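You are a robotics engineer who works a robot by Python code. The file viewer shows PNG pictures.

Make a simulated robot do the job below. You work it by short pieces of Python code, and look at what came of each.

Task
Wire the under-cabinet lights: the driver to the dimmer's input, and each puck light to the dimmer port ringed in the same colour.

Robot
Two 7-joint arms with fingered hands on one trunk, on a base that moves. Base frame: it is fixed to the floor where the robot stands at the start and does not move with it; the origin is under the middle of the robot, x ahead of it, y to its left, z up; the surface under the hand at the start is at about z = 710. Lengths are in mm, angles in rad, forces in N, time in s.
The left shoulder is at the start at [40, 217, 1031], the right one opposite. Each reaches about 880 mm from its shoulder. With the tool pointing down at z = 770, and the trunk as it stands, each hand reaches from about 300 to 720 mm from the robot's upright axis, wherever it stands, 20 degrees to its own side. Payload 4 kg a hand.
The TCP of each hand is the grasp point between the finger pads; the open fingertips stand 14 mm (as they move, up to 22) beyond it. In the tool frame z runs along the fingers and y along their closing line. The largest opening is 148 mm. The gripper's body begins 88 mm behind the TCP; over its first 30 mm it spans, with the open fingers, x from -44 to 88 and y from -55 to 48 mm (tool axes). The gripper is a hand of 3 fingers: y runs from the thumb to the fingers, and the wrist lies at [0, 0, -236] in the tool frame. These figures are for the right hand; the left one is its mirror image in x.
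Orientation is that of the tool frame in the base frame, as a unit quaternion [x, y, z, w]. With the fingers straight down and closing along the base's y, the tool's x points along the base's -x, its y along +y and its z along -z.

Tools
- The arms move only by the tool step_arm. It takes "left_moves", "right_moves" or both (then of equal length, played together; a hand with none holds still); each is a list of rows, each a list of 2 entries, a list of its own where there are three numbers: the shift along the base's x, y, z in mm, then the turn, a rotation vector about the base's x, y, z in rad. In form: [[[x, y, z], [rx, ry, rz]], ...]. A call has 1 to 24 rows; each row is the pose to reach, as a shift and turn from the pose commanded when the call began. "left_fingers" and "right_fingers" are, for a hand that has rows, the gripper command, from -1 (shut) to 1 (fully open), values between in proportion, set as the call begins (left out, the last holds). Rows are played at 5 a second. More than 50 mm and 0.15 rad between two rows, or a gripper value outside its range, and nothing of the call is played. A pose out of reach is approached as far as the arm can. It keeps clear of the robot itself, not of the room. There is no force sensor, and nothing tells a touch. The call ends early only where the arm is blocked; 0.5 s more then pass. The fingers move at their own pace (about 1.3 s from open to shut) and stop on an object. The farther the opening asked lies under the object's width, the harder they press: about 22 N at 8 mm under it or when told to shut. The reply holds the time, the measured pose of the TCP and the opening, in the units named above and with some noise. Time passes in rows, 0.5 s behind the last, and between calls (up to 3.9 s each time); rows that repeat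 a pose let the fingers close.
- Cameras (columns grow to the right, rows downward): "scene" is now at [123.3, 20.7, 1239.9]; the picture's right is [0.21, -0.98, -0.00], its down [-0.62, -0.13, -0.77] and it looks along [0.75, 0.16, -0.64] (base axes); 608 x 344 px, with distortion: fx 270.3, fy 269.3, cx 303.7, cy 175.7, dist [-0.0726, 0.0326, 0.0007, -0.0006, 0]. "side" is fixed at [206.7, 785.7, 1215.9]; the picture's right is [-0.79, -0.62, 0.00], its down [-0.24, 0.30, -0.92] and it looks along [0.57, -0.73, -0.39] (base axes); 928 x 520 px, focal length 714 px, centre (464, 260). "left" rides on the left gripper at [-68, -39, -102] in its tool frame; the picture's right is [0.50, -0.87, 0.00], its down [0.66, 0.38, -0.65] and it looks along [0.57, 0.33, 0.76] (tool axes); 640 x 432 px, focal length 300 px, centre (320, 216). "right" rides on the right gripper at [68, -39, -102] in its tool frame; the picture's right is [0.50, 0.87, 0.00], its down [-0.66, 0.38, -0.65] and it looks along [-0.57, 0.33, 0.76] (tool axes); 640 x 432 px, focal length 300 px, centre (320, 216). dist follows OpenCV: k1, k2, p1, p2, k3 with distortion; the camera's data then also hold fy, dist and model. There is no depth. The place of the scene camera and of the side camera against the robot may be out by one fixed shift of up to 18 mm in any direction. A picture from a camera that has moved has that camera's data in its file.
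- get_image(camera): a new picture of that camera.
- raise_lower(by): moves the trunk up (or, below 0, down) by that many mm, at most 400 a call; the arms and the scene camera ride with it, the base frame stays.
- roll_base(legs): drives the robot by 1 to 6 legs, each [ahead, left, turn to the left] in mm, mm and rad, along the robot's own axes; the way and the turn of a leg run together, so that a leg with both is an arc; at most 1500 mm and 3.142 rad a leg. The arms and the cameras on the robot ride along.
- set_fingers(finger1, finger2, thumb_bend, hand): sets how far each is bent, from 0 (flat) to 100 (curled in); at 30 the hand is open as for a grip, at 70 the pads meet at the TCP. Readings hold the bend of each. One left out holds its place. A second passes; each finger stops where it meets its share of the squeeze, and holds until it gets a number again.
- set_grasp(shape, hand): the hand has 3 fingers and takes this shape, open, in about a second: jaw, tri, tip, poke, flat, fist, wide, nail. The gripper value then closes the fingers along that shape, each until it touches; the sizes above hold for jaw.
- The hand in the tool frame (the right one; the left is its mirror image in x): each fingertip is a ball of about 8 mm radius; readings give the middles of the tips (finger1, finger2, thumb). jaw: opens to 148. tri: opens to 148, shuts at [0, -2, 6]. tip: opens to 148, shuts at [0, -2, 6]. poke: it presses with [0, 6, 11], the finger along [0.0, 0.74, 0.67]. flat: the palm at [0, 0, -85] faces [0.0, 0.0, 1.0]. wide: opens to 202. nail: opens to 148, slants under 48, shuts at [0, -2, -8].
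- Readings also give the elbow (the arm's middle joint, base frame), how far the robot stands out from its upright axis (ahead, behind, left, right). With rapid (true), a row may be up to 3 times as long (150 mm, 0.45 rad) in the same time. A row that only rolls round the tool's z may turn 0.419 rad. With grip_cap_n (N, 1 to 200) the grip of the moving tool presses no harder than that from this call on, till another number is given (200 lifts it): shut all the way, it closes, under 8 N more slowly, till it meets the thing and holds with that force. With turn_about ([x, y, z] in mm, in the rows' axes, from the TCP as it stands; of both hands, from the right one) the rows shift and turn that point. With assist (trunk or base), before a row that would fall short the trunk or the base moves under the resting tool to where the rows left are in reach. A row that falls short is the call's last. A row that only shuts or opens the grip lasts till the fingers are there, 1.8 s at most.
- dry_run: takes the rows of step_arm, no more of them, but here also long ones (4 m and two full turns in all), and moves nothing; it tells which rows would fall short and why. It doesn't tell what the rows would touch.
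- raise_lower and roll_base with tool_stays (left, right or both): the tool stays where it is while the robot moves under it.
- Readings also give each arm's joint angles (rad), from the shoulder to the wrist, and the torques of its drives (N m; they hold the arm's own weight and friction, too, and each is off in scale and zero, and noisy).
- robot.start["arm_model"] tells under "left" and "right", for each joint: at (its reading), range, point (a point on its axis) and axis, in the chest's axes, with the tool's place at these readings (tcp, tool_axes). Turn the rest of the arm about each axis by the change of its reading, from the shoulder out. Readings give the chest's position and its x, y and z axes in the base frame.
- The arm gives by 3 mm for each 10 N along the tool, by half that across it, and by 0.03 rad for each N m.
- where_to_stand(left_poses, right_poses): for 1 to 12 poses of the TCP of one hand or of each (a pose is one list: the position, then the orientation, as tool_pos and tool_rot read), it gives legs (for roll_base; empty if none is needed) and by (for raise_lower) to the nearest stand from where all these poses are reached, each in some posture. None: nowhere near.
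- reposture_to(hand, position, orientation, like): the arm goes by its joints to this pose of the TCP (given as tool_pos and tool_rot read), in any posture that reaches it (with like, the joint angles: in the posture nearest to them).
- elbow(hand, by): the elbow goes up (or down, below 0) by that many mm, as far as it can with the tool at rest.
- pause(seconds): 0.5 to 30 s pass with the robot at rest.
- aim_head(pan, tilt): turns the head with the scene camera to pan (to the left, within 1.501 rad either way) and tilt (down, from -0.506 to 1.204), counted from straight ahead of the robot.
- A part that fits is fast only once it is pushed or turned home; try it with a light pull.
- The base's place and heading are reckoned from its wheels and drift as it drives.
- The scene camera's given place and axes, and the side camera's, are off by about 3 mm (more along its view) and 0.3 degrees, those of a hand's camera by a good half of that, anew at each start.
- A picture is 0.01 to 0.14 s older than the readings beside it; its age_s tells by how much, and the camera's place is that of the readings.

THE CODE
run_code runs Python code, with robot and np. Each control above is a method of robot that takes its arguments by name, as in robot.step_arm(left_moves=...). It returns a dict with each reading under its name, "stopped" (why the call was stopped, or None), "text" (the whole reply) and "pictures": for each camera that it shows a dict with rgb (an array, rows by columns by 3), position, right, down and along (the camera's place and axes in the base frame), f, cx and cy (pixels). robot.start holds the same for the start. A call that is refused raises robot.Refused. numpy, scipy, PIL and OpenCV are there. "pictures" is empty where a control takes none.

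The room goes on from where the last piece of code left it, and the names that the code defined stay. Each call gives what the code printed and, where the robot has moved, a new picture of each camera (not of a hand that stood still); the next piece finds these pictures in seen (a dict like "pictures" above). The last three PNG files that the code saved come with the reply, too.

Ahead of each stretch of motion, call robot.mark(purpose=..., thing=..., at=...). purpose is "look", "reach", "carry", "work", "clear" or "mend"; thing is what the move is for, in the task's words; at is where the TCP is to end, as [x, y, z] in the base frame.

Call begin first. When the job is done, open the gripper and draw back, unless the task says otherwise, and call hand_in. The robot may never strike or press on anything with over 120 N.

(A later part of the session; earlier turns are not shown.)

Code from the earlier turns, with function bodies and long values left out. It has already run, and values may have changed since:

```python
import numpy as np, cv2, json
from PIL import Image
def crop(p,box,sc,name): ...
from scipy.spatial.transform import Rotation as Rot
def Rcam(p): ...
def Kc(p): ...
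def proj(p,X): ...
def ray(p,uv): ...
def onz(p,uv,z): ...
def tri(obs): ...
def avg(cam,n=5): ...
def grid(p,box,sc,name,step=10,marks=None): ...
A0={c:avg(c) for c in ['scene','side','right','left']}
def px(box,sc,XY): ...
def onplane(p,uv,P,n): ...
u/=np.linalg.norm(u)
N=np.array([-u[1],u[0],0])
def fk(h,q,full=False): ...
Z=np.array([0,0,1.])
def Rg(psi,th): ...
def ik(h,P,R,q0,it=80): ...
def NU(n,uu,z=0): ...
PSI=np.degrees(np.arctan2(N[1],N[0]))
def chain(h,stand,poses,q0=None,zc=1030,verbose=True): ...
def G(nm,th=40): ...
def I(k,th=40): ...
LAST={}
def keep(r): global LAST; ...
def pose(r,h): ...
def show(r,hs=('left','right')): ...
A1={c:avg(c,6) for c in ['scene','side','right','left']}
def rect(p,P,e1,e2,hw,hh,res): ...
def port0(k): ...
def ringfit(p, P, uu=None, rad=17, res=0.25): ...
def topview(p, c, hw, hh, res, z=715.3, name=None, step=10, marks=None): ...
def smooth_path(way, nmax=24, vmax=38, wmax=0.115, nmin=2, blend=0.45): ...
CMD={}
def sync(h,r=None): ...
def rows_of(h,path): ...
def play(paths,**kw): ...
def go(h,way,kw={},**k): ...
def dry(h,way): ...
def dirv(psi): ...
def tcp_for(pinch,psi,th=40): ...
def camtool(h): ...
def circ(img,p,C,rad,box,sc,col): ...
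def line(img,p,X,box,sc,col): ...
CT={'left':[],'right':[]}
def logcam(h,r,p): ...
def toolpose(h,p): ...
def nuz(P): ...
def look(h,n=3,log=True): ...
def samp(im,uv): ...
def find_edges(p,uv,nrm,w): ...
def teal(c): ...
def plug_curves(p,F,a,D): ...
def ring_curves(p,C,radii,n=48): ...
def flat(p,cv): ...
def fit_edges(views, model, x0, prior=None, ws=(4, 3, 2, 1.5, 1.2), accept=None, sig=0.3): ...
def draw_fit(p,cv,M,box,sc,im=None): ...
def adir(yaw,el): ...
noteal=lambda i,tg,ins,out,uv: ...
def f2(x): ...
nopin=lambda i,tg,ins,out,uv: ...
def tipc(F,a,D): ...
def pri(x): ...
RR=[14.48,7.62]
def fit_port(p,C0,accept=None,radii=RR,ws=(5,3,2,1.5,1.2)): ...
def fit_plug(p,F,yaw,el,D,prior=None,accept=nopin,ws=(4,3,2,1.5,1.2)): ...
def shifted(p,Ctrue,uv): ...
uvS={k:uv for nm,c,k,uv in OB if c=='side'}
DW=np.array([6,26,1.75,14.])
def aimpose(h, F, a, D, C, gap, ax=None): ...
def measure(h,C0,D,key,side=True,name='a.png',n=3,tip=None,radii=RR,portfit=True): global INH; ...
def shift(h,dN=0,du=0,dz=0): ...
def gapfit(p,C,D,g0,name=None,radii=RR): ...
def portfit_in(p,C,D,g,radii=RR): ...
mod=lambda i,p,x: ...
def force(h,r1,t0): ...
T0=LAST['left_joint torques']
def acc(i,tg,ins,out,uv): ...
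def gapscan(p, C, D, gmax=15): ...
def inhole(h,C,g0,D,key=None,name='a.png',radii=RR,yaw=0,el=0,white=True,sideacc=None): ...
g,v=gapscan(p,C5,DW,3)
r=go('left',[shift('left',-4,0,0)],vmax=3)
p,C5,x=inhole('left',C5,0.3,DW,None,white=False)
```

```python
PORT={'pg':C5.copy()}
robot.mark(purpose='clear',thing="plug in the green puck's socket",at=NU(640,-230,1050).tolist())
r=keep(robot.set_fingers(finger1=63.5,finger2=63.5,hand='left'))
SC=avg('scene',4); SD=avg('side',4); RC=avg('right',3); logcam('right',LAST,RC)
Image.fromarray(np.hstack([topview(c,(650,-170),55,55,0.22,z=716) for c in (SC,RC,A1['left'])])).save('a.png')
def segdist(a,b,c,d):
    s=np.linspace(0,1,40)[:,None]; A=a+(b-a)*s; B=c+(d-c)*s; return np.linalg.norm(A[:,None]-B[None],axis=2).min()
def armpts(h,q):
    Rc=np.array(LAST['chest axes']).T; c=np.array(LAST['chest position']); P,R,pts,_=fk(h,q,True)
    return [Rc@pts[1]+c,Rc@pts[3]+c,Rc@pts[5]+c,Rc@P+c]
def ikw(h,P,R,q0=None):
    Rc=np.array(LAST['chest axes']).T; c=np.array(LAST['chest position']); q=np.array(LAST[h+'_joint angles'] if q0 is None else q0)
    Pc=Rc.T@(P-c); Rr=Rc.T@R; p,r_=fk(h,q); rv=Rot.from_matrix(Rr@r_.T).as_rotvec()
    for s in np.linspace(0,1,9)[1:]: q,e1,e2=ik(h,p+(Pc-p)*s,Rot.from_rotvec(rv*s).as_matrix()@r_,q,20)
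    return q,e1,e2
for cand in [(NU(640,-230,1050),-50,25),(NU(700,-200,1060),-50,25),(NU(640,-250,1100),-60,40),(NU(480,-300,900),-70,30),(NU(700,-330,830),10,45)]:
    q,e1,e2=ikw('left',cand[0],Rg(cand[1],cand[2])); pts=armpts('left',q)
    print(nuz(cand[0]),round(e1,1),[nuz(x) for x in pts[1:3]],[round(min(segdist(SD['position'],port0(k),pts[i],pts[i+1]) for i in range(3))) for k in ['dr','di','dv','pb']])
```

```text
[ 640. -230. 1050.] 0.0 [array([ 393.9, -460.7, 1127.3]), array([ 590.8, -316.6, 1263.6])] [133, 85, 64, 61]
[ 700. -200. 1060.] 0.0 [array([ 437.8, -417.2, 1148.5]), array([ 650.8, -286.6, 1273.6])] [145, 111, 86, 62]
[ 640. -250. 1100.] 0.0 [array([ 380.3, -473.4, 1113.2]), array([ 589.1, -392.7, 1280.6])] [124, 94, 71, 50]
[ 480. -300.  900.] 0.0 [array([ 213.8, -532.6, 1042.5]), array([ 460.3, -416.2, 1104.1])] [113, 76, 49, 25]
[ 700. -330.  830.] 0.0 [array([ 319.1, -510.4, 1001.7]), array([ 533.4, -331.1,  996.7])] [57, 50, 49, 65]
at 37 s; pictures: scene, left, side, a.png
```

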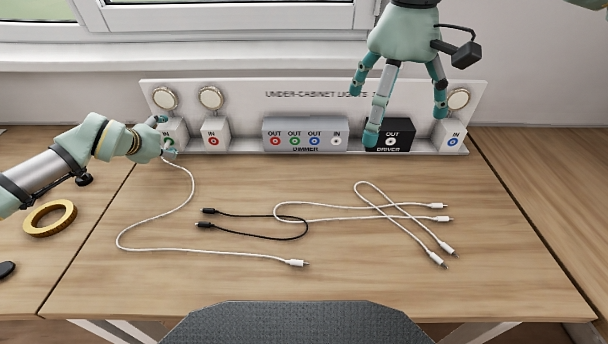

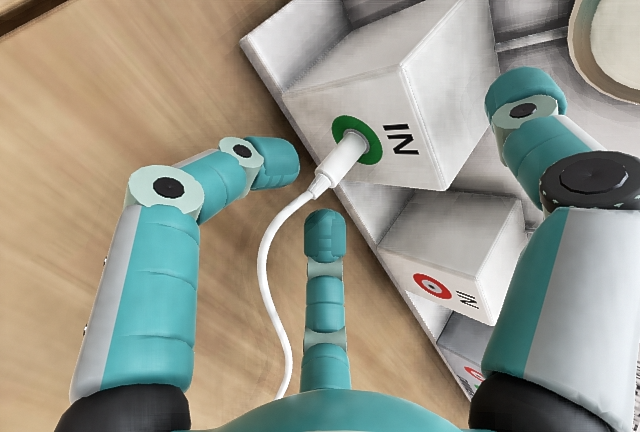

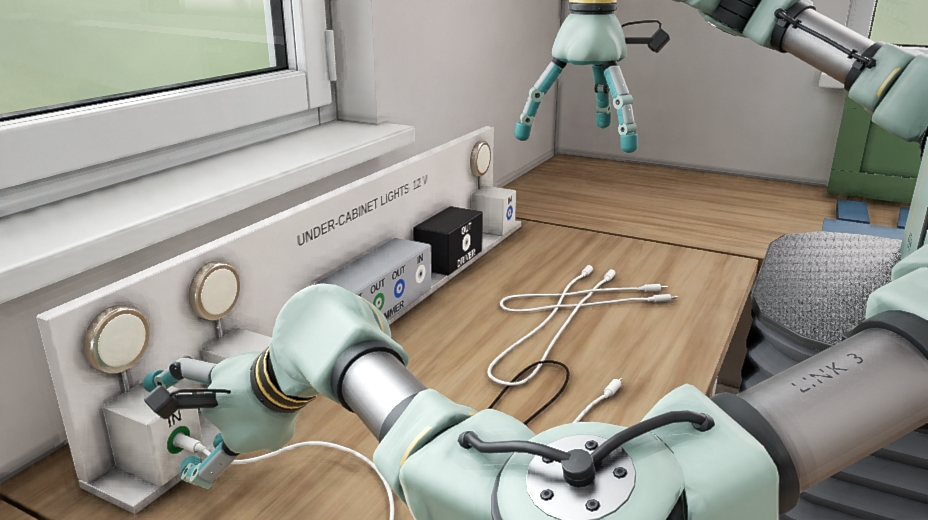

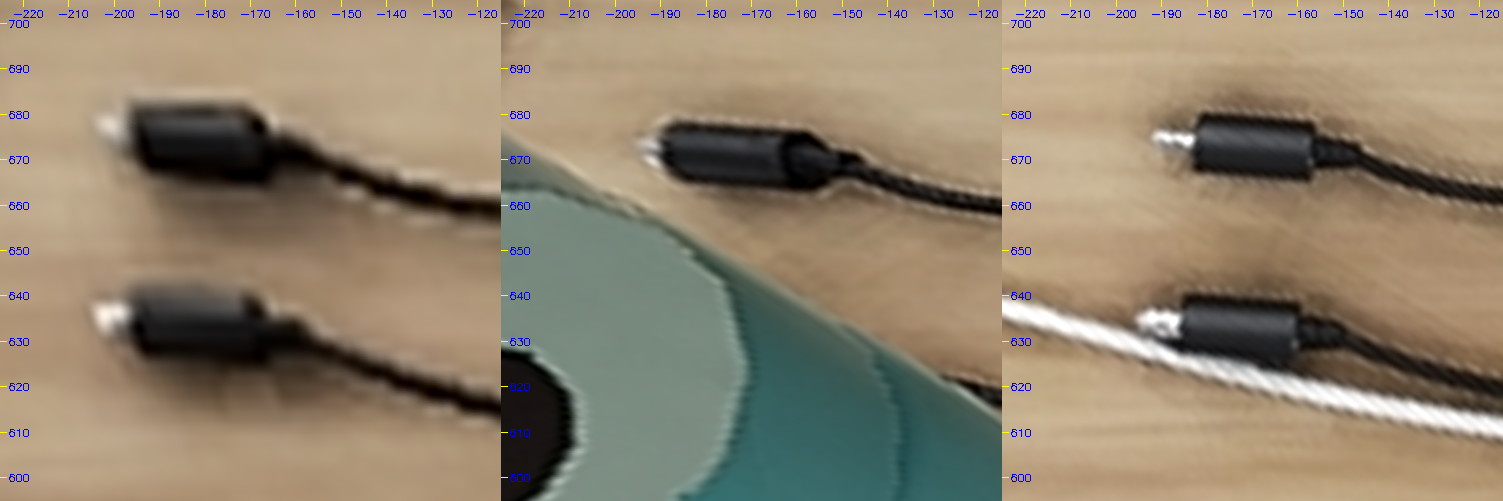

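```python
psi=97.0; rim=NU(632,-159,716.5); pinch=rim+dirv(psi)*5.5+Z*1.0
robot.mark(purpose='reach',thing='first plug of the black driver cable',at=tcp_for(pinch,psi)[0].tolist())
r=keep(robot.set_fingers(finger1=63,finger2=63,thumb_bend=35,hand='right')); show(r,['right'])
CMD['right']=toolpose('right',avg('right',1))
pre=tcp_for(pinch-dirv(psi)*25+Z*35,psi)
wayR=[tcp_for(NU(660,40,900),8,22),pre]
dry('right',wayR+[tcp_for(pinch,psi),tcp_for(NU(720,0,830),50),tcp_for(NU(865,148,765),PSI)])
pr_=smooth_path([CMD['right']]+wayR,wmax=0.146); 
pl_=smooth_path([CMD['left'],shift('left',-8,0,18),shift('left',-45,-12,28)],vmax=12)
print(len(pr_),len(pl_))
```

```text
t 39.5 stopped None
right [672.2, -70.1, 1004.7] [-0.092, 0.996, -0.001, -0.002] w 73.5 bend [63.0, 63.0, 37.0] 
   tips [[18.1, 11.5, 5.4], [-18.2, 11.5, 6.4], [0.1, -76.1, 5.6]] 
   q [1.984, 0.513, -1.524, 1.583, -2.026, 2.274, 1.869] elbow [570.7, -324.4, 1169.8]
every row is in reach
right fingertips at the last pose, as now bent (base frame): [[879.0, -8.0, 763.0], [872.0, 28.0, 763.0], [941.0, 22.0, 819.0]]
24 7
at 39 s; pictures: scene, right, side
```

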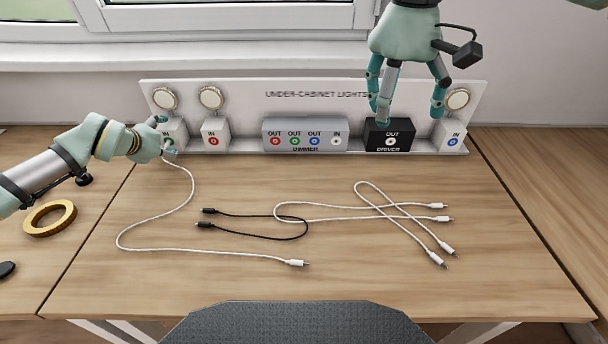

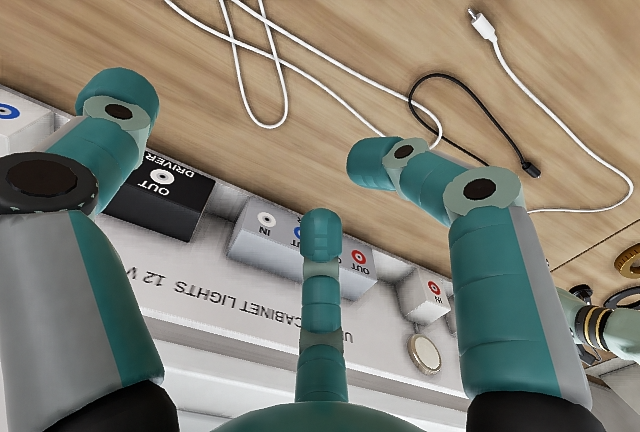

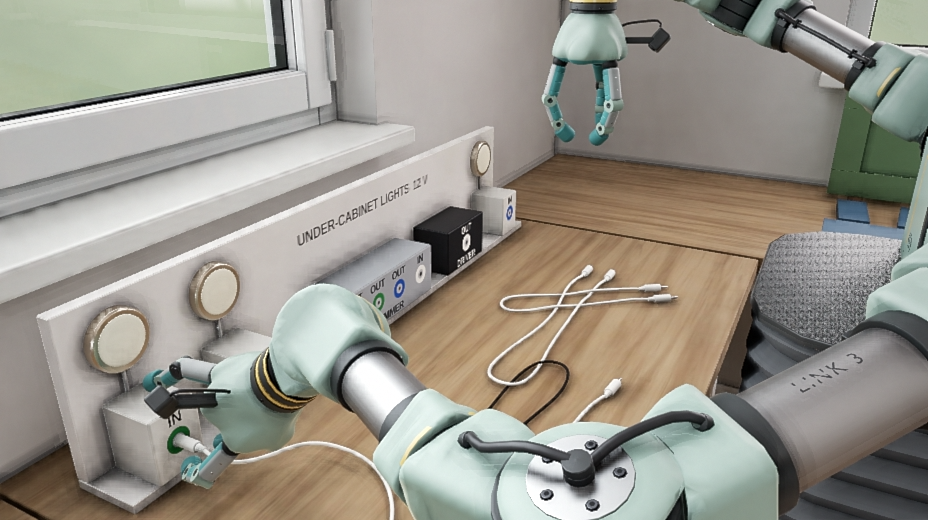

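```python
r=play({'left':pl_,'right':pr_}); show(r,['right'])
R1=look('right')
Image.fromarray(np.hstack([topview(R1,(650,-170),50,50,0.14,z=717),topview(A1['left'],(650,-170),50,50,0.14,z=717)])).save('a.png')
```

```text
left at [734.4 479.3 797.9] NUz [ 808.6 -339.5  797.9] err NUz [ 1.3 -0.8  0.6] rot mrad [-4.   0.  -0.7] t 44.7
right at [595.4 254.7 763.1] NUz [ 631.5 -143.5  763.1] err NUz [ 0.5 -1.4  0.6] rot mrad [-0.9  1.8 -4.3] t 44.7
t 44.7 stopped None
right [595.4, 254.7, 763.1] [0.938, 0.055, -0.021, -0.341] w 73.5 bend [63.0, 63.0, 37.0] 
   tips [[18.1, 11.5, 5.4], [-18.2, 11.5, 6.4], [0.1, -76.1, 5.6]] 
   q [1.443, 0.12, -1.667, 1.571, -1.892, 0.887, -0.295] elbow [599.3, -175.6, 980.1]
right tcp(cam) [ 631.8 -143.1  762.6] err [ 0.8 -1.   0.1] rot mrad NUz [-1.1 -1.2 -5.4] pinch [ 631.6 -140.5  752.6]
at 45 s; pictures: scene, right, left, side, a.png
```

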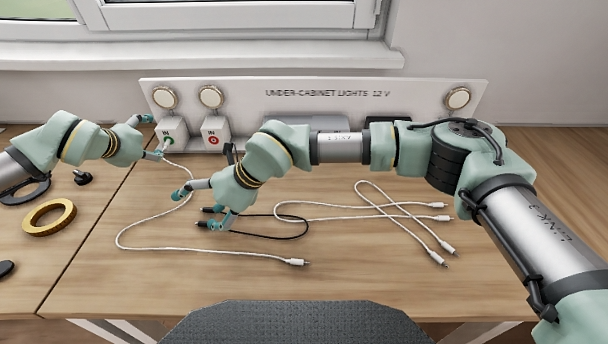

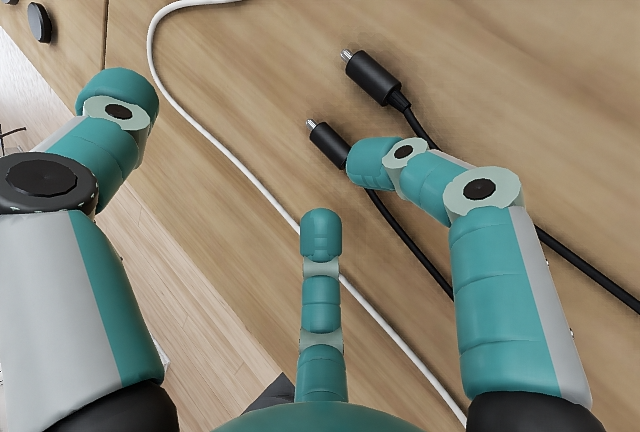

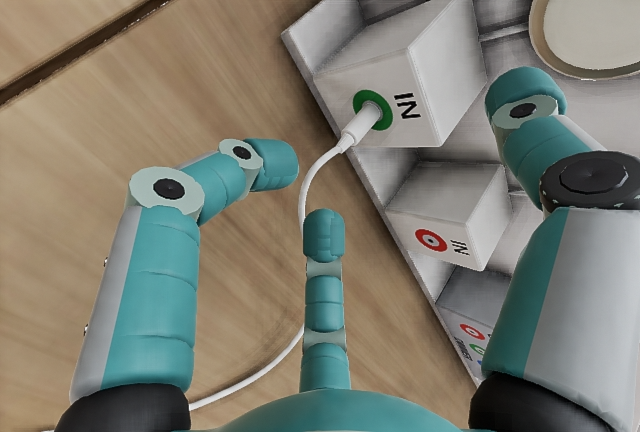

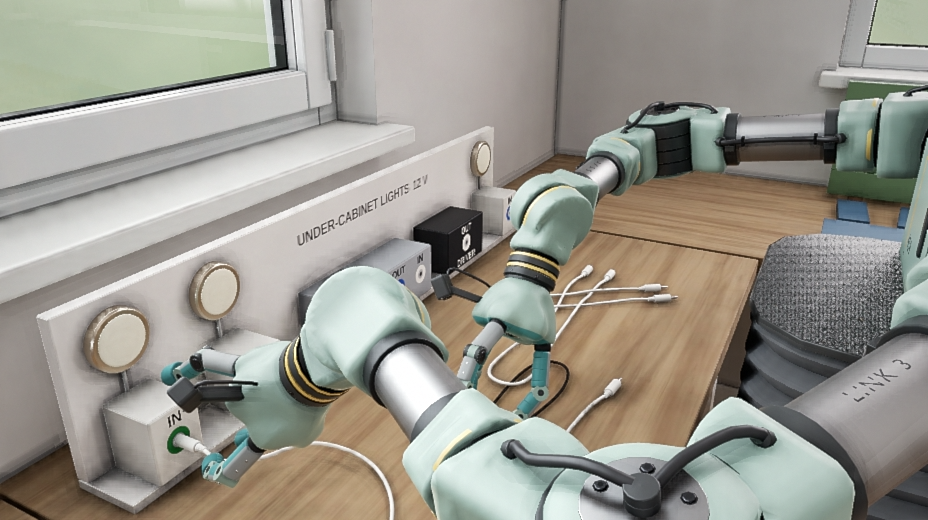

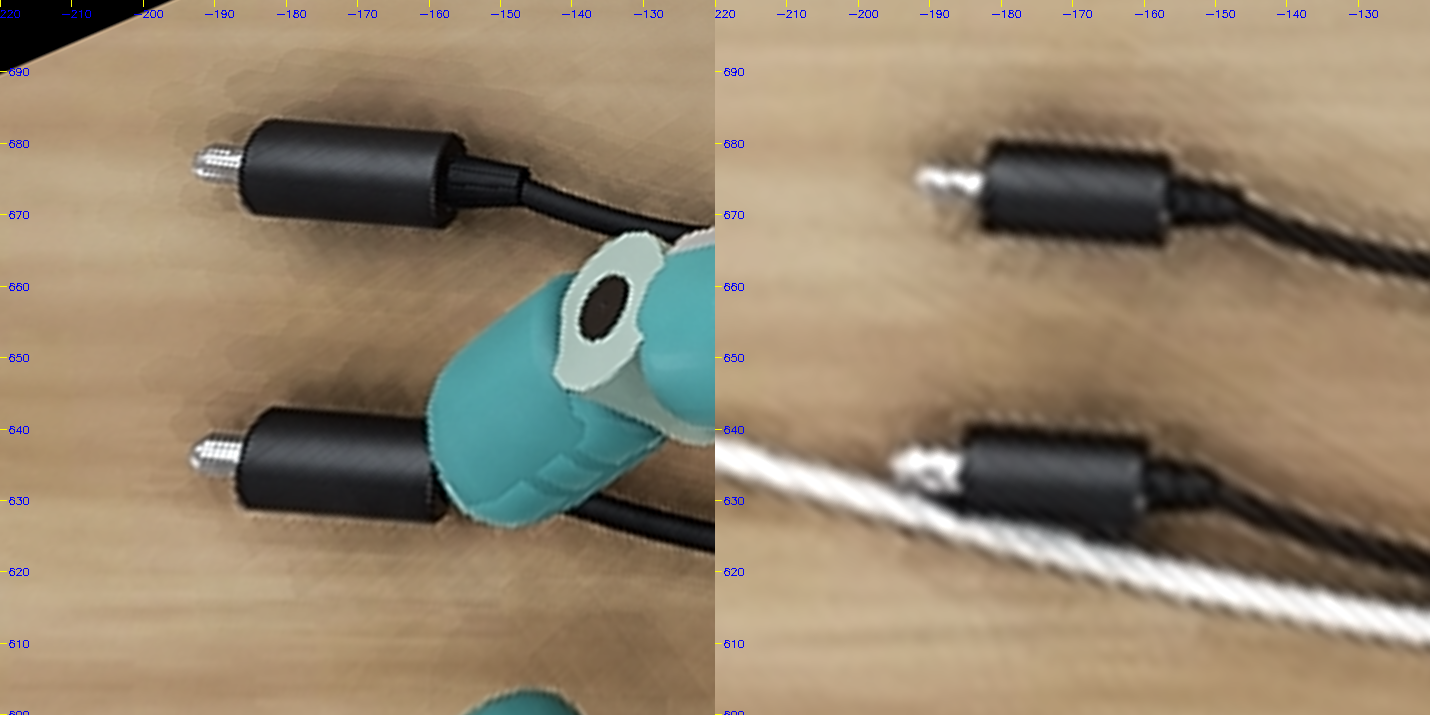

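```python
def camin(h):
    t=np.mean([c[0] for c in CT[h]],0); Rc=Rot.concatenate([c[1] for c in CT[h]]).mean().as_matrix()
    return dict(position=t,right=Rc[:,0],down=Rc[:,1],along=Rc[:,2],f=300.,cx=320.,cy=216.)
LC=avg('left',3)
for h in CT: print(h,len(CT[h]),camin(h)['position'],np.std([c[0] for c in CT[h]],0))
ims=[]
for h,pic,box in [('left',LC,(235,125,365,275)),('right',R1,(275,125,405,275))]:
    im=grid(pic,box,6,None); s=1 if h=='right' else -1
    for t in [(18.1*s,10.9,6),(-18.1*s,10.9,6)]: circ(im,camin(h),t,8,box,6,(255,0,0))
    ims.append(im)
Image.fromarray(np.hstack(ims)).save('a.png')
dark=lambda i,tg,ins,out,uv:nopin(i,tg,ins,out,uv)&~teal(out)
md=lambda i,p,x:plug_curves(p,x[:3],adir(x[3],x[4]),[x[5],x[6],2.75,9.5])
x,sd,M,rms=fit_edges([R1],md,np.r_[NU(677,-184,718),97,0,6.5,26],prior=lambda x:[(x[2]-718)/0.1,x[4]/1],accept=dark); print(nuz(x[:3]),f2(x[3:]),f2(sd),rms)
im=draw_fit(R1,md(0,R1,x),M[0],(290,35,420,185),6)
x2,sd,M,rms=fit_edges([R1],md,np.r_[NU(636.5,-184,718),97,0,6.5,26],prior=lambda y:[(y[2]-718)/0.1,y[4]/1,(y[6]-x[6])/0.1],accept=dark); print(nuz(x2[:3]),f2(x2[3:]),f2(sd),rms)
Image.fromarray(draw_fit(R1,md(0,R1,x2),M[0],(290,35,420,185),6,im)).save('b.png'); XK1=x.copy(); XK2=x2.copy()
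```

```text
left 20 [ -68.3  -39.1 -102.3] [0.9 0.9 1.1]
right 3 [  68.9  -38.7 -103. ] [0.4 0.5 0.8]
[ 676.9 -182.3  718. ] [96.13, -0.23, 6.65, 25.85] [0.05, 0.11, 0.1, 0.23, 0.85, 0.02, 0.18] 0.17039074093741993
[ 636.5 -182.8  718. ] [95.83, 0.41, 6.62, 25.89] [0.08, 0.11, 0.1, 0.42, 0.68, 0.03, 0.09] 0.1462860694568698
at 45 s; pictures: a.png, b.png
```

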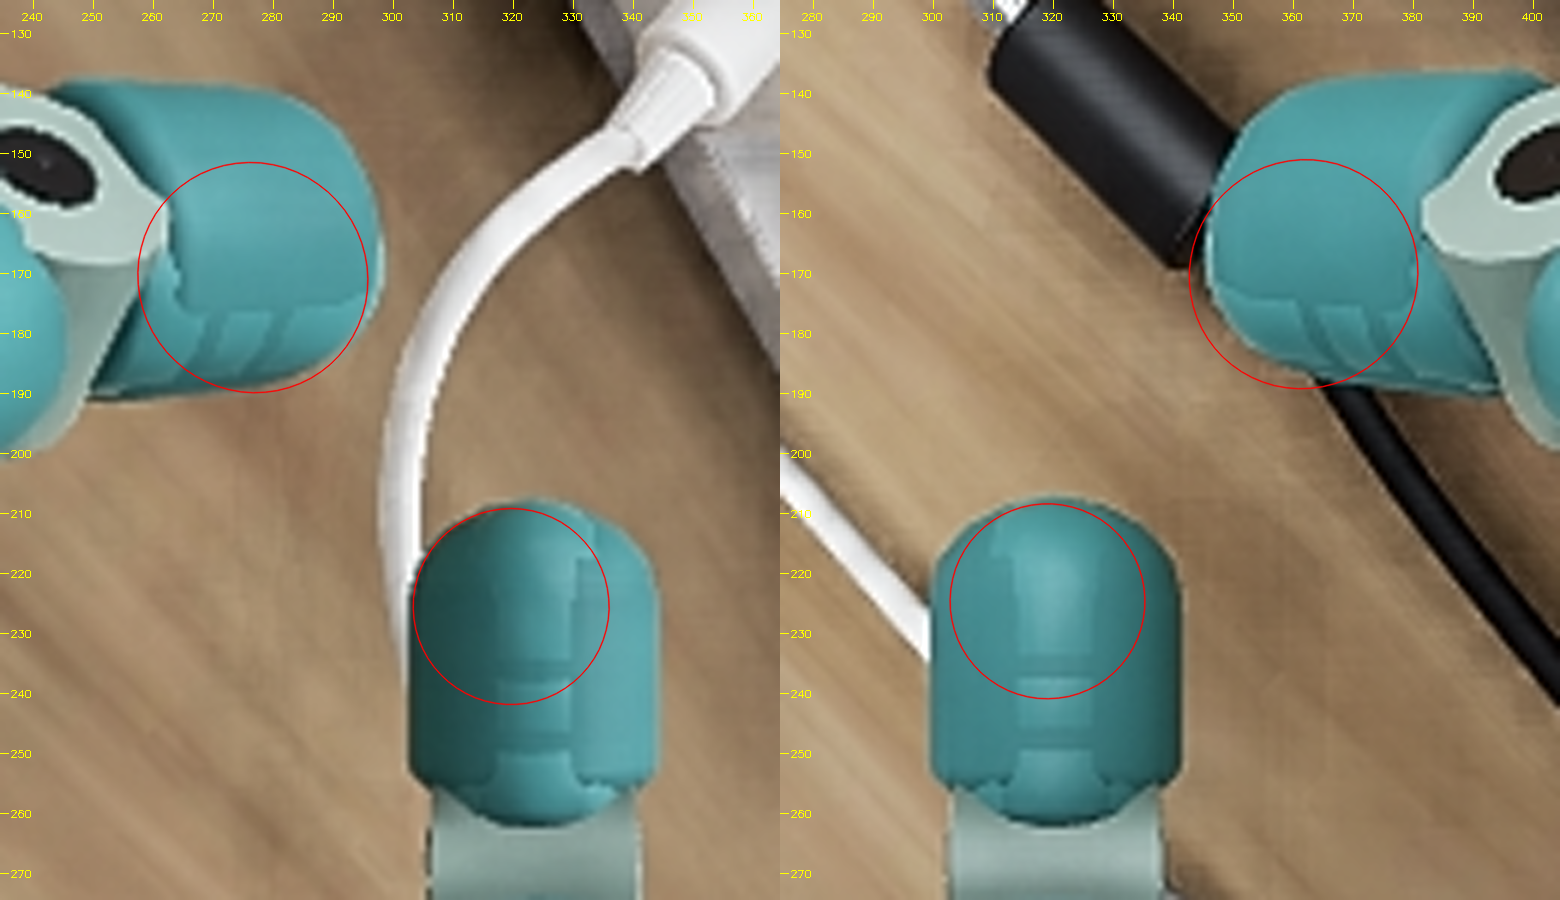

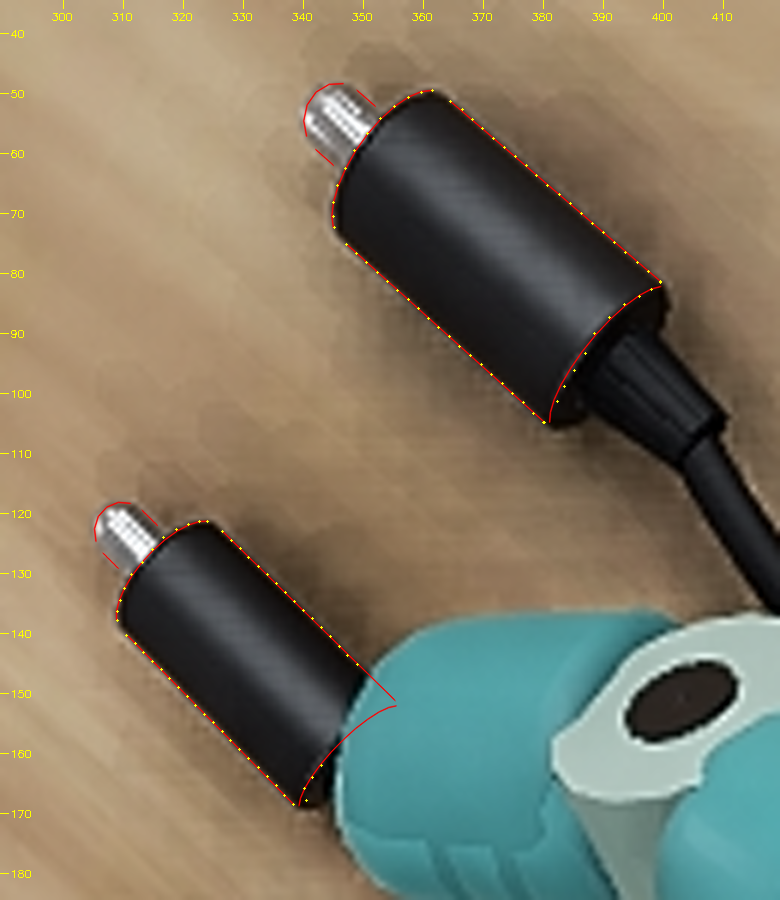

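```python
DK=np.array([6.55,26,2.75,9.5])
psi=96.0; pinch=XK2[:3]-dirv(psi)*20.5; pinch[2]=716.8
r=go('right',[tcp_for(pinch+Z*14-dirv(psi)*3,psi),tcp_for(pinch,psi)],vmax=14); show(r,['right'])
R2=look('right')
x,sd,M,rms=fit_edges([R1,R2],md,XK2,prior=lambda y:[y[4]/1],accept=lambda i,tg,ins,out,uv:nopin(i,tg,ins,out,uv)); print(nuz(x[:3]),f2(x[3:]),f2(sd),rms)
Pt,Rt=toolpose('right',R2); print('in tool F',Rt.T@(x[:3]-Pt))
Image.fromarray(draw_fit(R2,md(0,R2,x),M[1],(260,120,400,260),7)).save('a.png')
```

```text
right at [596.  275.5 728.7] NUz [ 635.8 -163.9  728.7] err NUz [0.7 1.  1.9] rot mrad [1.  2.8 4.9] t 46.3
t 46.3 stopped None
right [596.0, 275.5, 728.7] [0.938, 0.051, -0.02, -0.342] w 71.3 bend [64.0, 64.0, 37.0] 
   tips [[18.0, 9.1, 5.7], [-18.9, 9.4, 5.4], [0.1, -76.1, 5.6]] 
   q [1.381, 0.051, -1.689, 1.463, -1.913, 0.846, -0.312] elbow [592.9, -148.9, 956.7]
right tcp(cam) [ 634.5 -165.9  729.8] err [-0.6 -1.   3. ] rot mrad NUz [1.8 0.3 4.4] pinch [ 634.3 -163.4  719.8]
[ 641.2 -176.8  729.3] [95.48, 0.46, 5.99, 23.18] [0.19, 0.13, 0.32, 0.45, 0.73, 0.02, 0.14] 0.24380378061993924
in tool F [ 6.  -8.3  7.6]
at 47 s; pictures: scene, right, side, a.png
```

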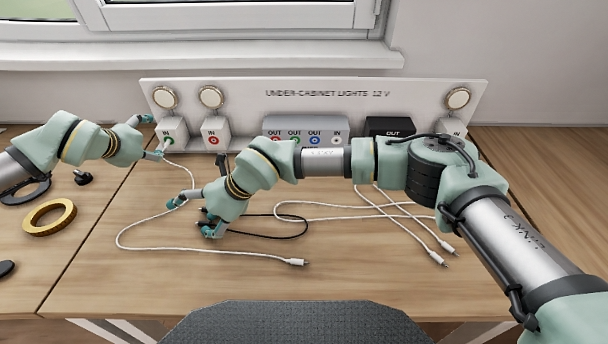

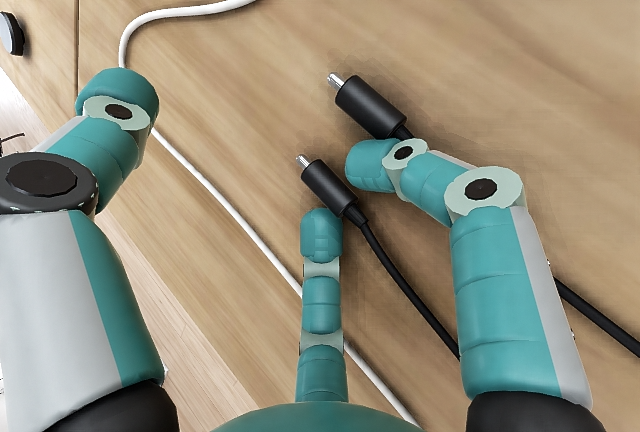

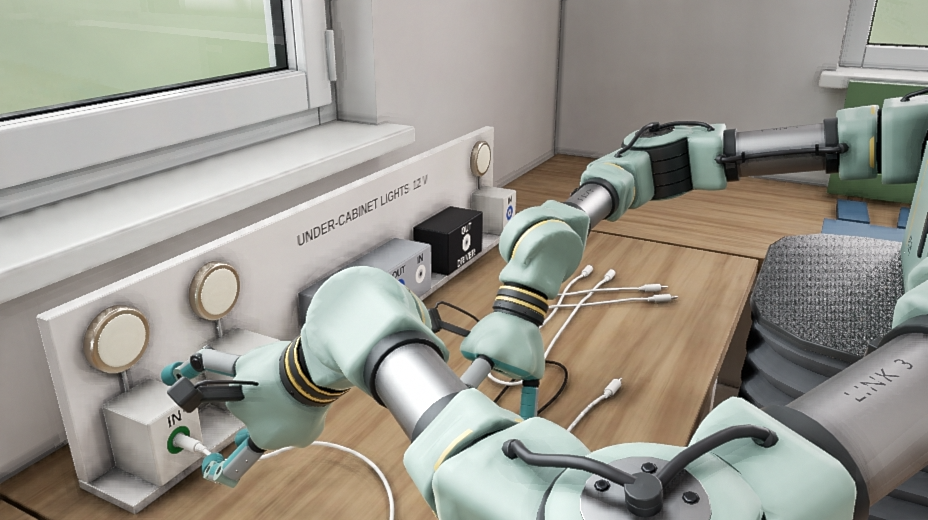

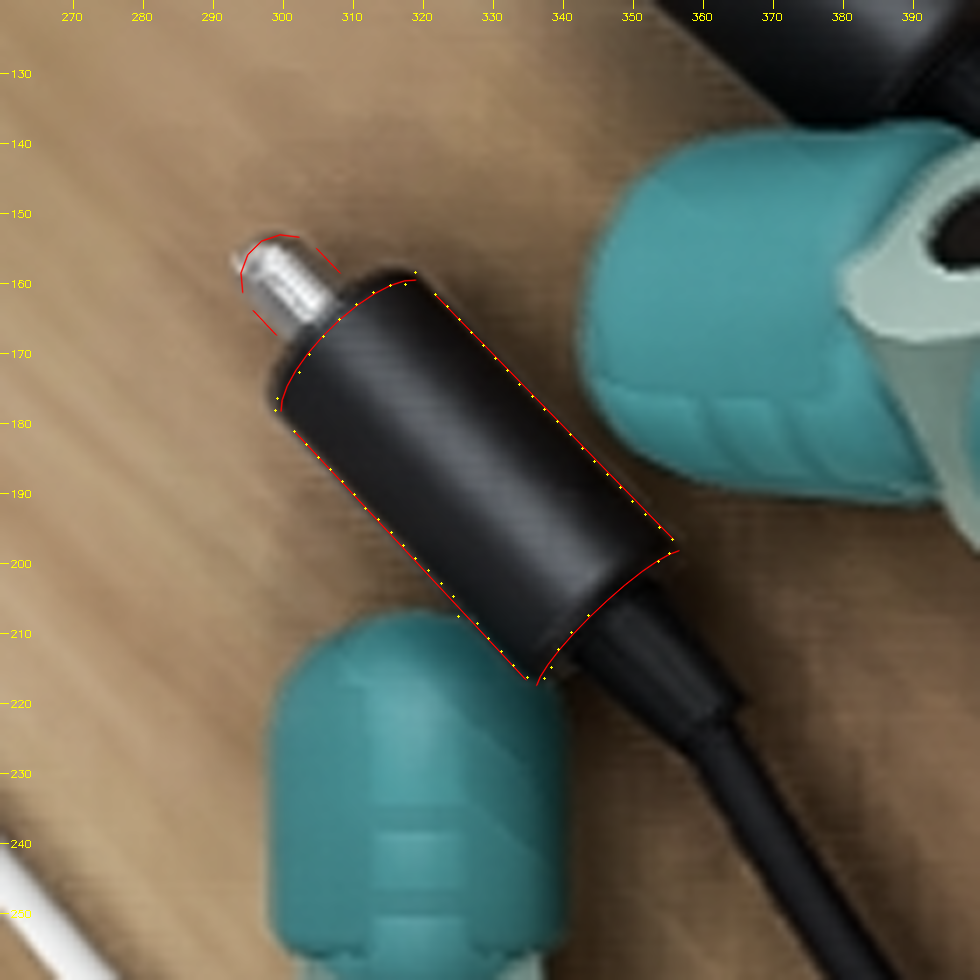

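```python
r=keep(robot.set_fingers(finger1=78,finger2=78,hand='right')); show(r,['right'])
R3=look('right')
Pt,Rt=toolpose('right',R3)
x,sd,M,rms=fit_plug(R3,Pt+Rt@np.array([0,-9,20]),96,0,DK,ws=(6,4,3,2,1.5,1.2)); print(nuz(x[:3]),f2(x[3:]),f2(sd),rms,'in tool',Rt.T@(x[:3]-Pt))
Image.fromarray(draw_fit(R3,plug_curves(R3,x[:3],adir(x[3],x[4]),DK),M[0],(260,120,400,260),7)).save('a.png')
```

```text
t 47.8 stopped None
right [595.1, 276.4, 727.7] [0.939, 0.051, -0.02, -0.34] w 67.2 bend [67.0, 67.0, 37.0] 
   tips [[13.2, 6.2, 4.6], [-11.4, 5.4, 4.7], [0.1, -76.1, 5.6]] 
   q [1.379, 0.051, -1.689, 1.461, -1.911, 0.846, -0.314] elbow [596.6, -150.5, 955.1]
right tcp(cam) [ 635.6 -164.   726.9] err [0.5 0.9 0.1] rot mrad NUz [-0.2 -1.   3.2] pinch [ 635.4 -161.5  716.9]
[ 639.5 -182.6  719.1] [97.63, -0.55] [0.3, 0.3, 0.47, 0.7, 0.87] 0.14899883814661283 in tool [ 2.5 -9.4 18.1]
at 48 s; pictures: scene, right, side, a.png
```

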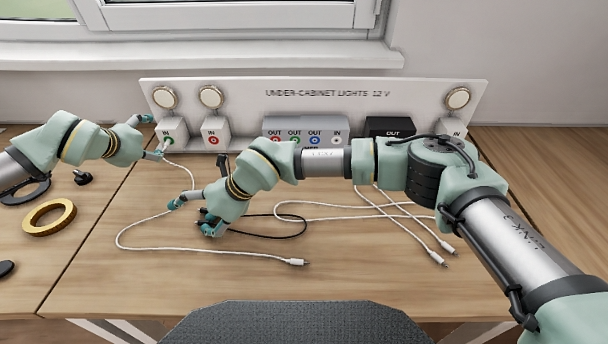

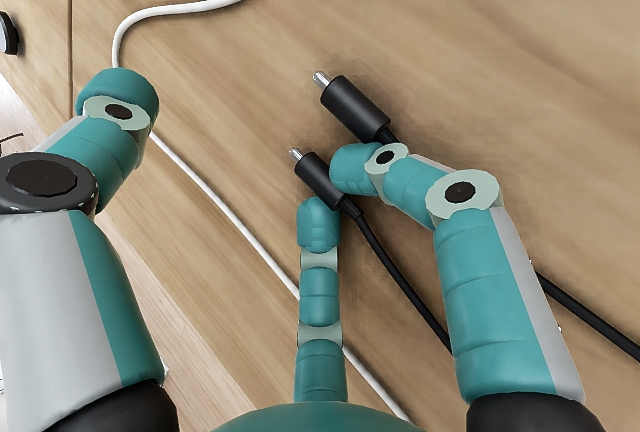

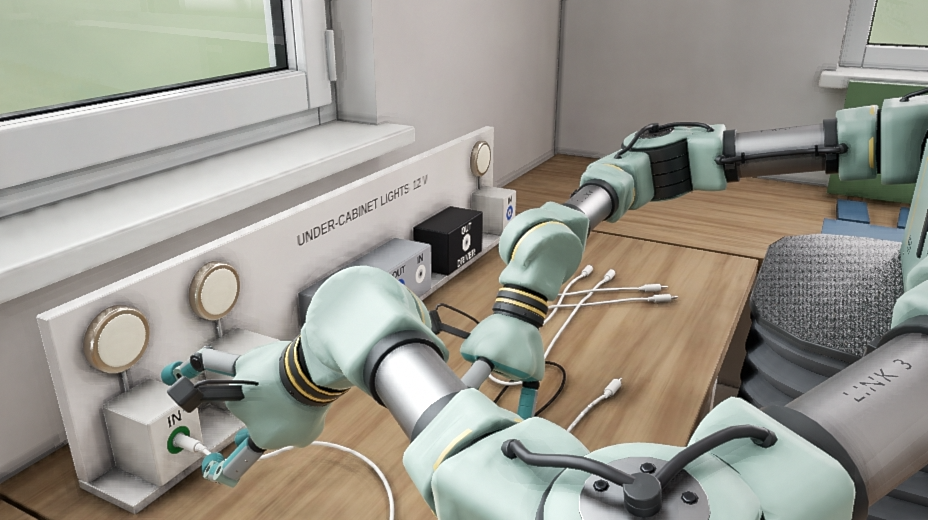

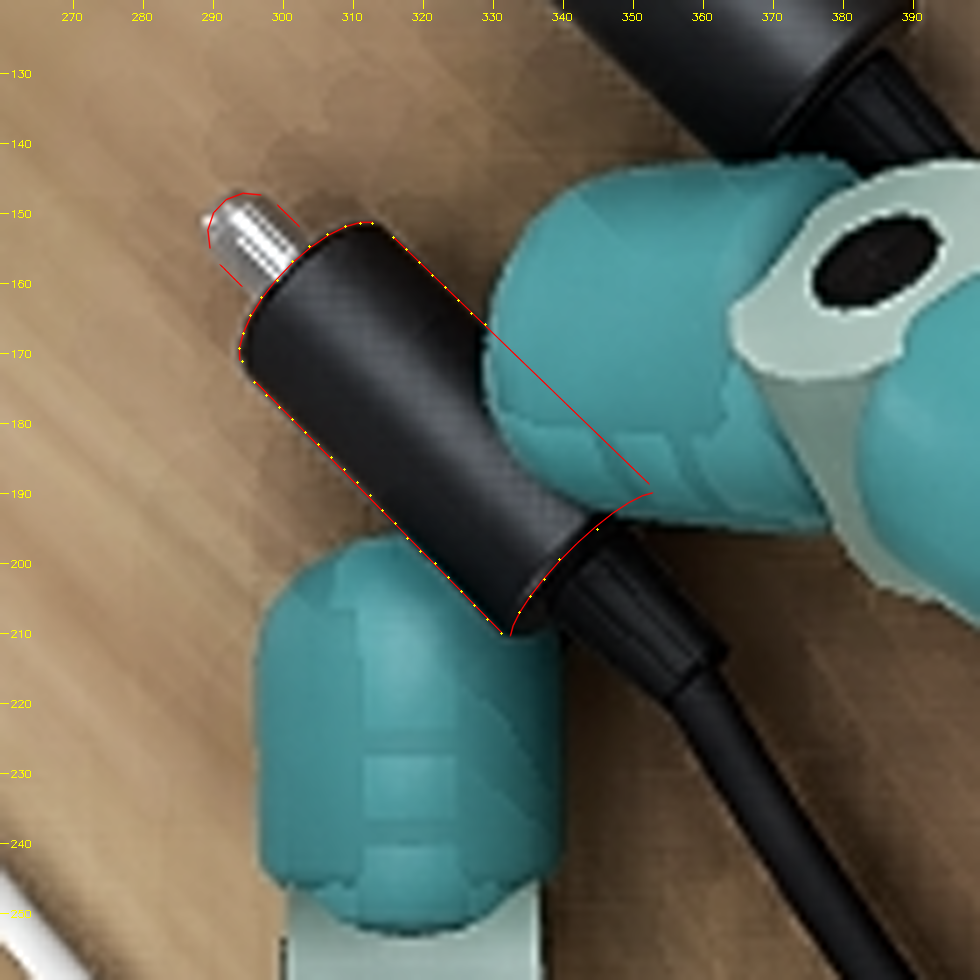

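```python
INH=(Rt.T@(x[:3]-Pt),Rt.T@adir(x[3],x[4]))
def pose_for_plug(F,ax=None,roll_ref=None):
    # tool pose that puts the plug's front face at F with its axis along N (hand upright)
    R=Rg(PSI,40); a=R@INH[1]; v=np.cross(a,N); R=Rot.from_rotvec(v/max(np.linalg.norm(v),1e-9)*np.arcsin(np.linalg.norm(v))).as_matrix()@R
    return (F-R@INH[0],R)
Ce=NU(889,149,763.5)
robot.mark(purpose='carry',thing="black plug for the dimmer's input",at=pose_for_plug(Ce-N*25)[0].tolist())
up=(CMD['right'][0]+Z*55,CMD['right'][1])
pth=smooth_path([CMD['right'],up,tcp_for(NU(690,30,825),52),pose_for_plug(Ce-N*90+Z*15),pose_for_plug(Ce-N*25)],vmax=32)
pth=[(CMD['right'][0]+Z*6,CMD['right'][1])]+pth; print(len(pth))
r=play({'right':pth}); show(r,['right'])
R4=look('right'); SD=avg('side',5)
Image.fromarray(np.hstack([grid(R4,(220,90,380,230),5,None),grid(SD,(400,245,470,315),10,None)])).save('a.png')
```

```text
19
right at [858.8   7.8 771.2] NUz [846.2 146.7 771.2] err NUz [1.  0.7 0.1] rot mrad [ 3.7  4.1 -3.1] t 52.1
t 52.1 stopped None
right [858.8, 7.8, 771.2] [0.712, -0.612, 0.223, -0.263] w 68.2 bend [67.0, 68.0, 37.0] 
   tips [[13.4, 6.0, 6.1], [-11.4, 5.4, 4.7], [0.1, -76.1, 5.6]] 
   q [1.515, 0.391, -1.733, 1.511, -2.709, 1.368, 0.991] elbow [606.7, -275.6, 1010.7]
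right tcp(cam) [845.5 146.2 771.7] err [0.3 0.2 0.6] rot mrad NUz [ 2.5 -3.5 -3.8] pinch [842.9 146.1 761.7]
at 53 s; pictures: scene, right, side, a.png
```

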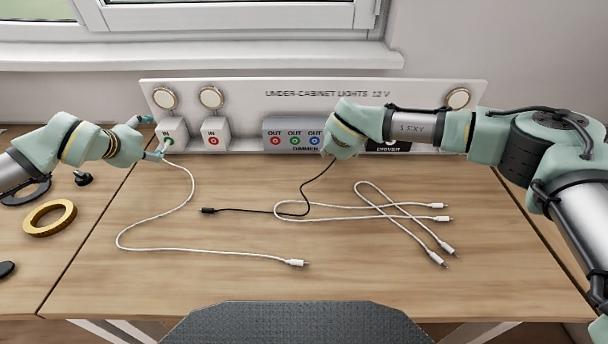

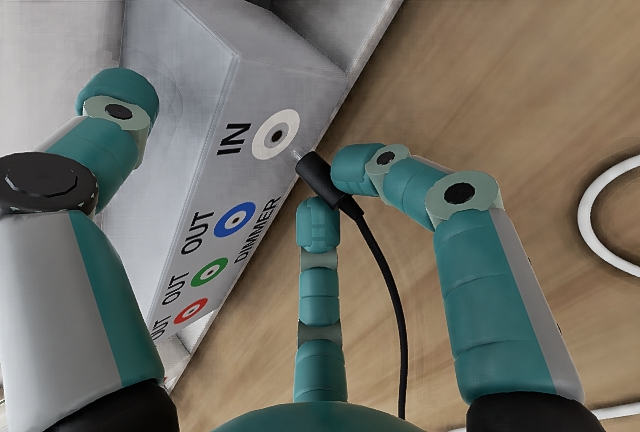

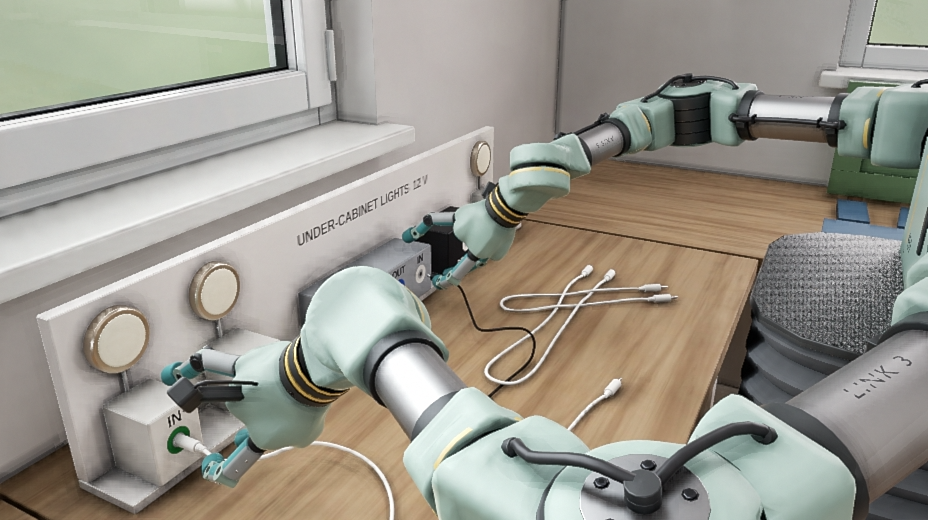

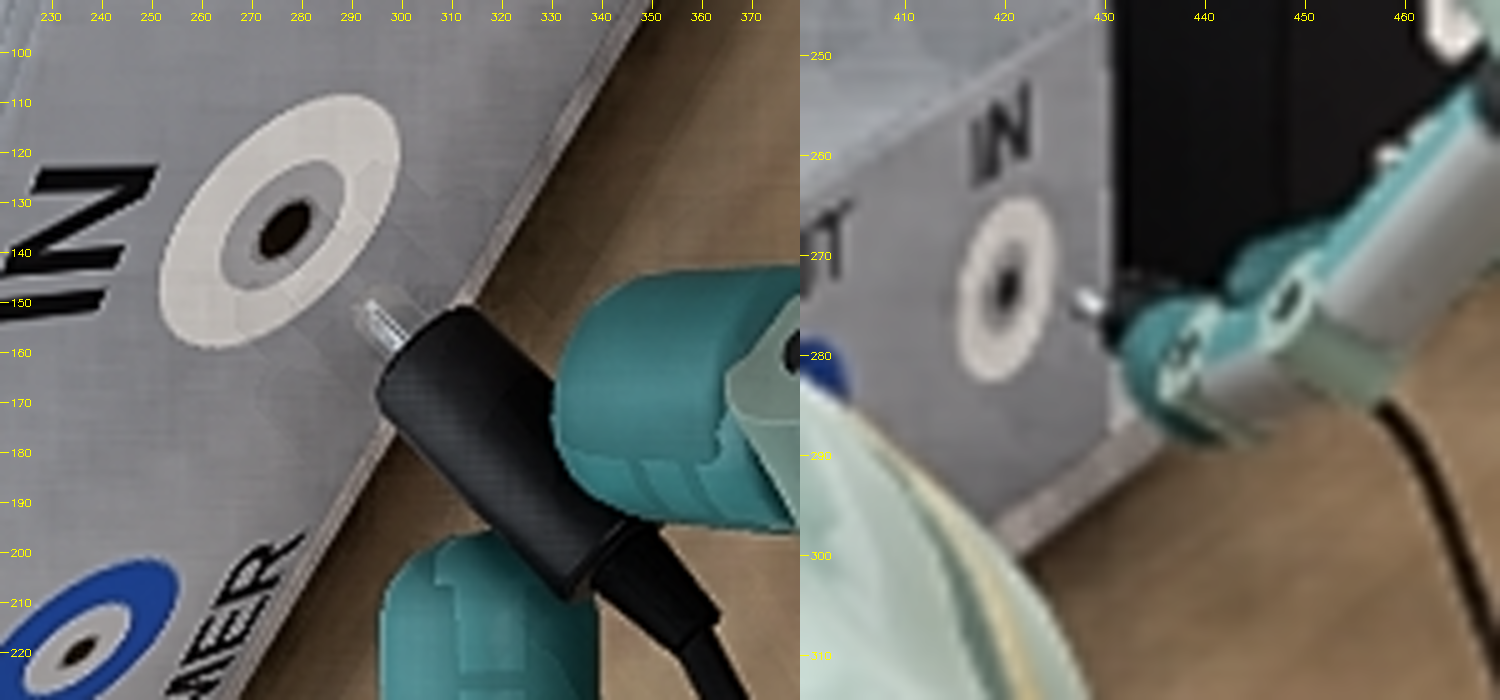

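```python
us={k:onplane(A0['side'],uvS[k],port0(k),N)@u for k in uvS}; print({k:round(v,1) for k,v in us.items()})
for k,uv0 in [('db',(235,219.5)),('dg',(210,271)),('dr',(191,311))]:
    x,sd,M,rms=fit_port(R4,onplane(R4,uv0,Ce,N),ws=(3,2,1.5,1.2)); print(k,nuz(x[:3]),f2(sd),f2(x[3:]),round(rms,2))
def mdl(i,p,x):
    cv=ring_curves(p,x[:3],x[3:6])
    for j,k in enumerate(['db','dg','dr']): cv+=ring_curves(p,x[:3]+u*x[6+j],RR)
    return cv
d0=np.array([us[k]-us['di'] for k in ['db','dg','dr']])
x,sd,M,rms=fit_edges([R4],mdl,np.r_[onplane(R4,(276.5,135.3),Ce,N),14.5,7.6,3.1,d0],prior=lambda x:(x[6:9]-d0)/0.4,ws=(4,3,2,1.5,1.2))
print('di',nuz(x[:3]),f2(x[3:]),f2(sd),rms); Cd=x[:3].copy(); RW=[float(x[3]),float(x[4])]
im=draw_fit(R4,mdl(0,R4,x),M[0],(165,95,365,335),4)
Pt,Rt=toolpose('right',R4)
xp,sd,M,rms=fit_plug(R4,Pt+Rt@INH[0],PSI,0,DK,ws=(4,3,2,1.5,1.2)); a=adir(xp[3],xp[4])
print('plug',nuz(xp[:3]),f2([xp[3]-PSI,xp[4]]),f2(sd),rms,'in tool',Rt.T@(xp[:3]-Pt),'tip-port',nuz(xp[:3]+9.5*a-Cd))
Image.fromarray(draw_fit(R4,plug_curves(R4,xp[:3],a,DK),M[0],(165,95,365,335),4,im)).save('a.png')
SS=shifted(SD,Cd,uvS['di']); box=(412,260,442,290)
Image.fromarray(np.hstack([draw_fit(SS,plug_curves(SS,xp[:3],a,DK)+ring_curves(SS,Cd,RW),None,box,24),grid(SS,box,24,None)])).save('b.png')
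```

```text
{'pg': np.float64(-337.7), 'pr': np.float64(-206.7), 'dr': np.float64(-30.1), 'dg': np.float64(25.4), 'db': np.float64(80.9), 'di': np.float64(142.7), 'dv': np.float64(298.4), 'pb': np.float64(480.5)}
db [885.   87.9 763.9] [0.15, 0.36, 0.29, 0.03] [0.08] 0.1
dg [885.6  32.1 763.4] [0.15, 0.64, 0.37, 0.04] [0.05] 0.09
dr [885.9 -23.1 763.3] [0.15, 1.0, 0.45, 0.04] [0.08] 0.09
di [886.1 147.8 762.2] [14.8, 7.65, 3.17, -61.69, -116.96, -171.81] [0.1, 0.13, 0.18, 0.04, 0.04, 0.05, 0.1, 0.18, 0.27] 0.2779848897877333
plug [863.3 150.1 765. ] [0.14, -0.86] [0.33, 0.33, 0.51, 0.9, 1.09] 0.2441785196014747 in tool [ 3.4 -9.3 16.8] tip-port [-13.3   2.3   2.6]
at 53 s; pictures: a.png, b.png
```

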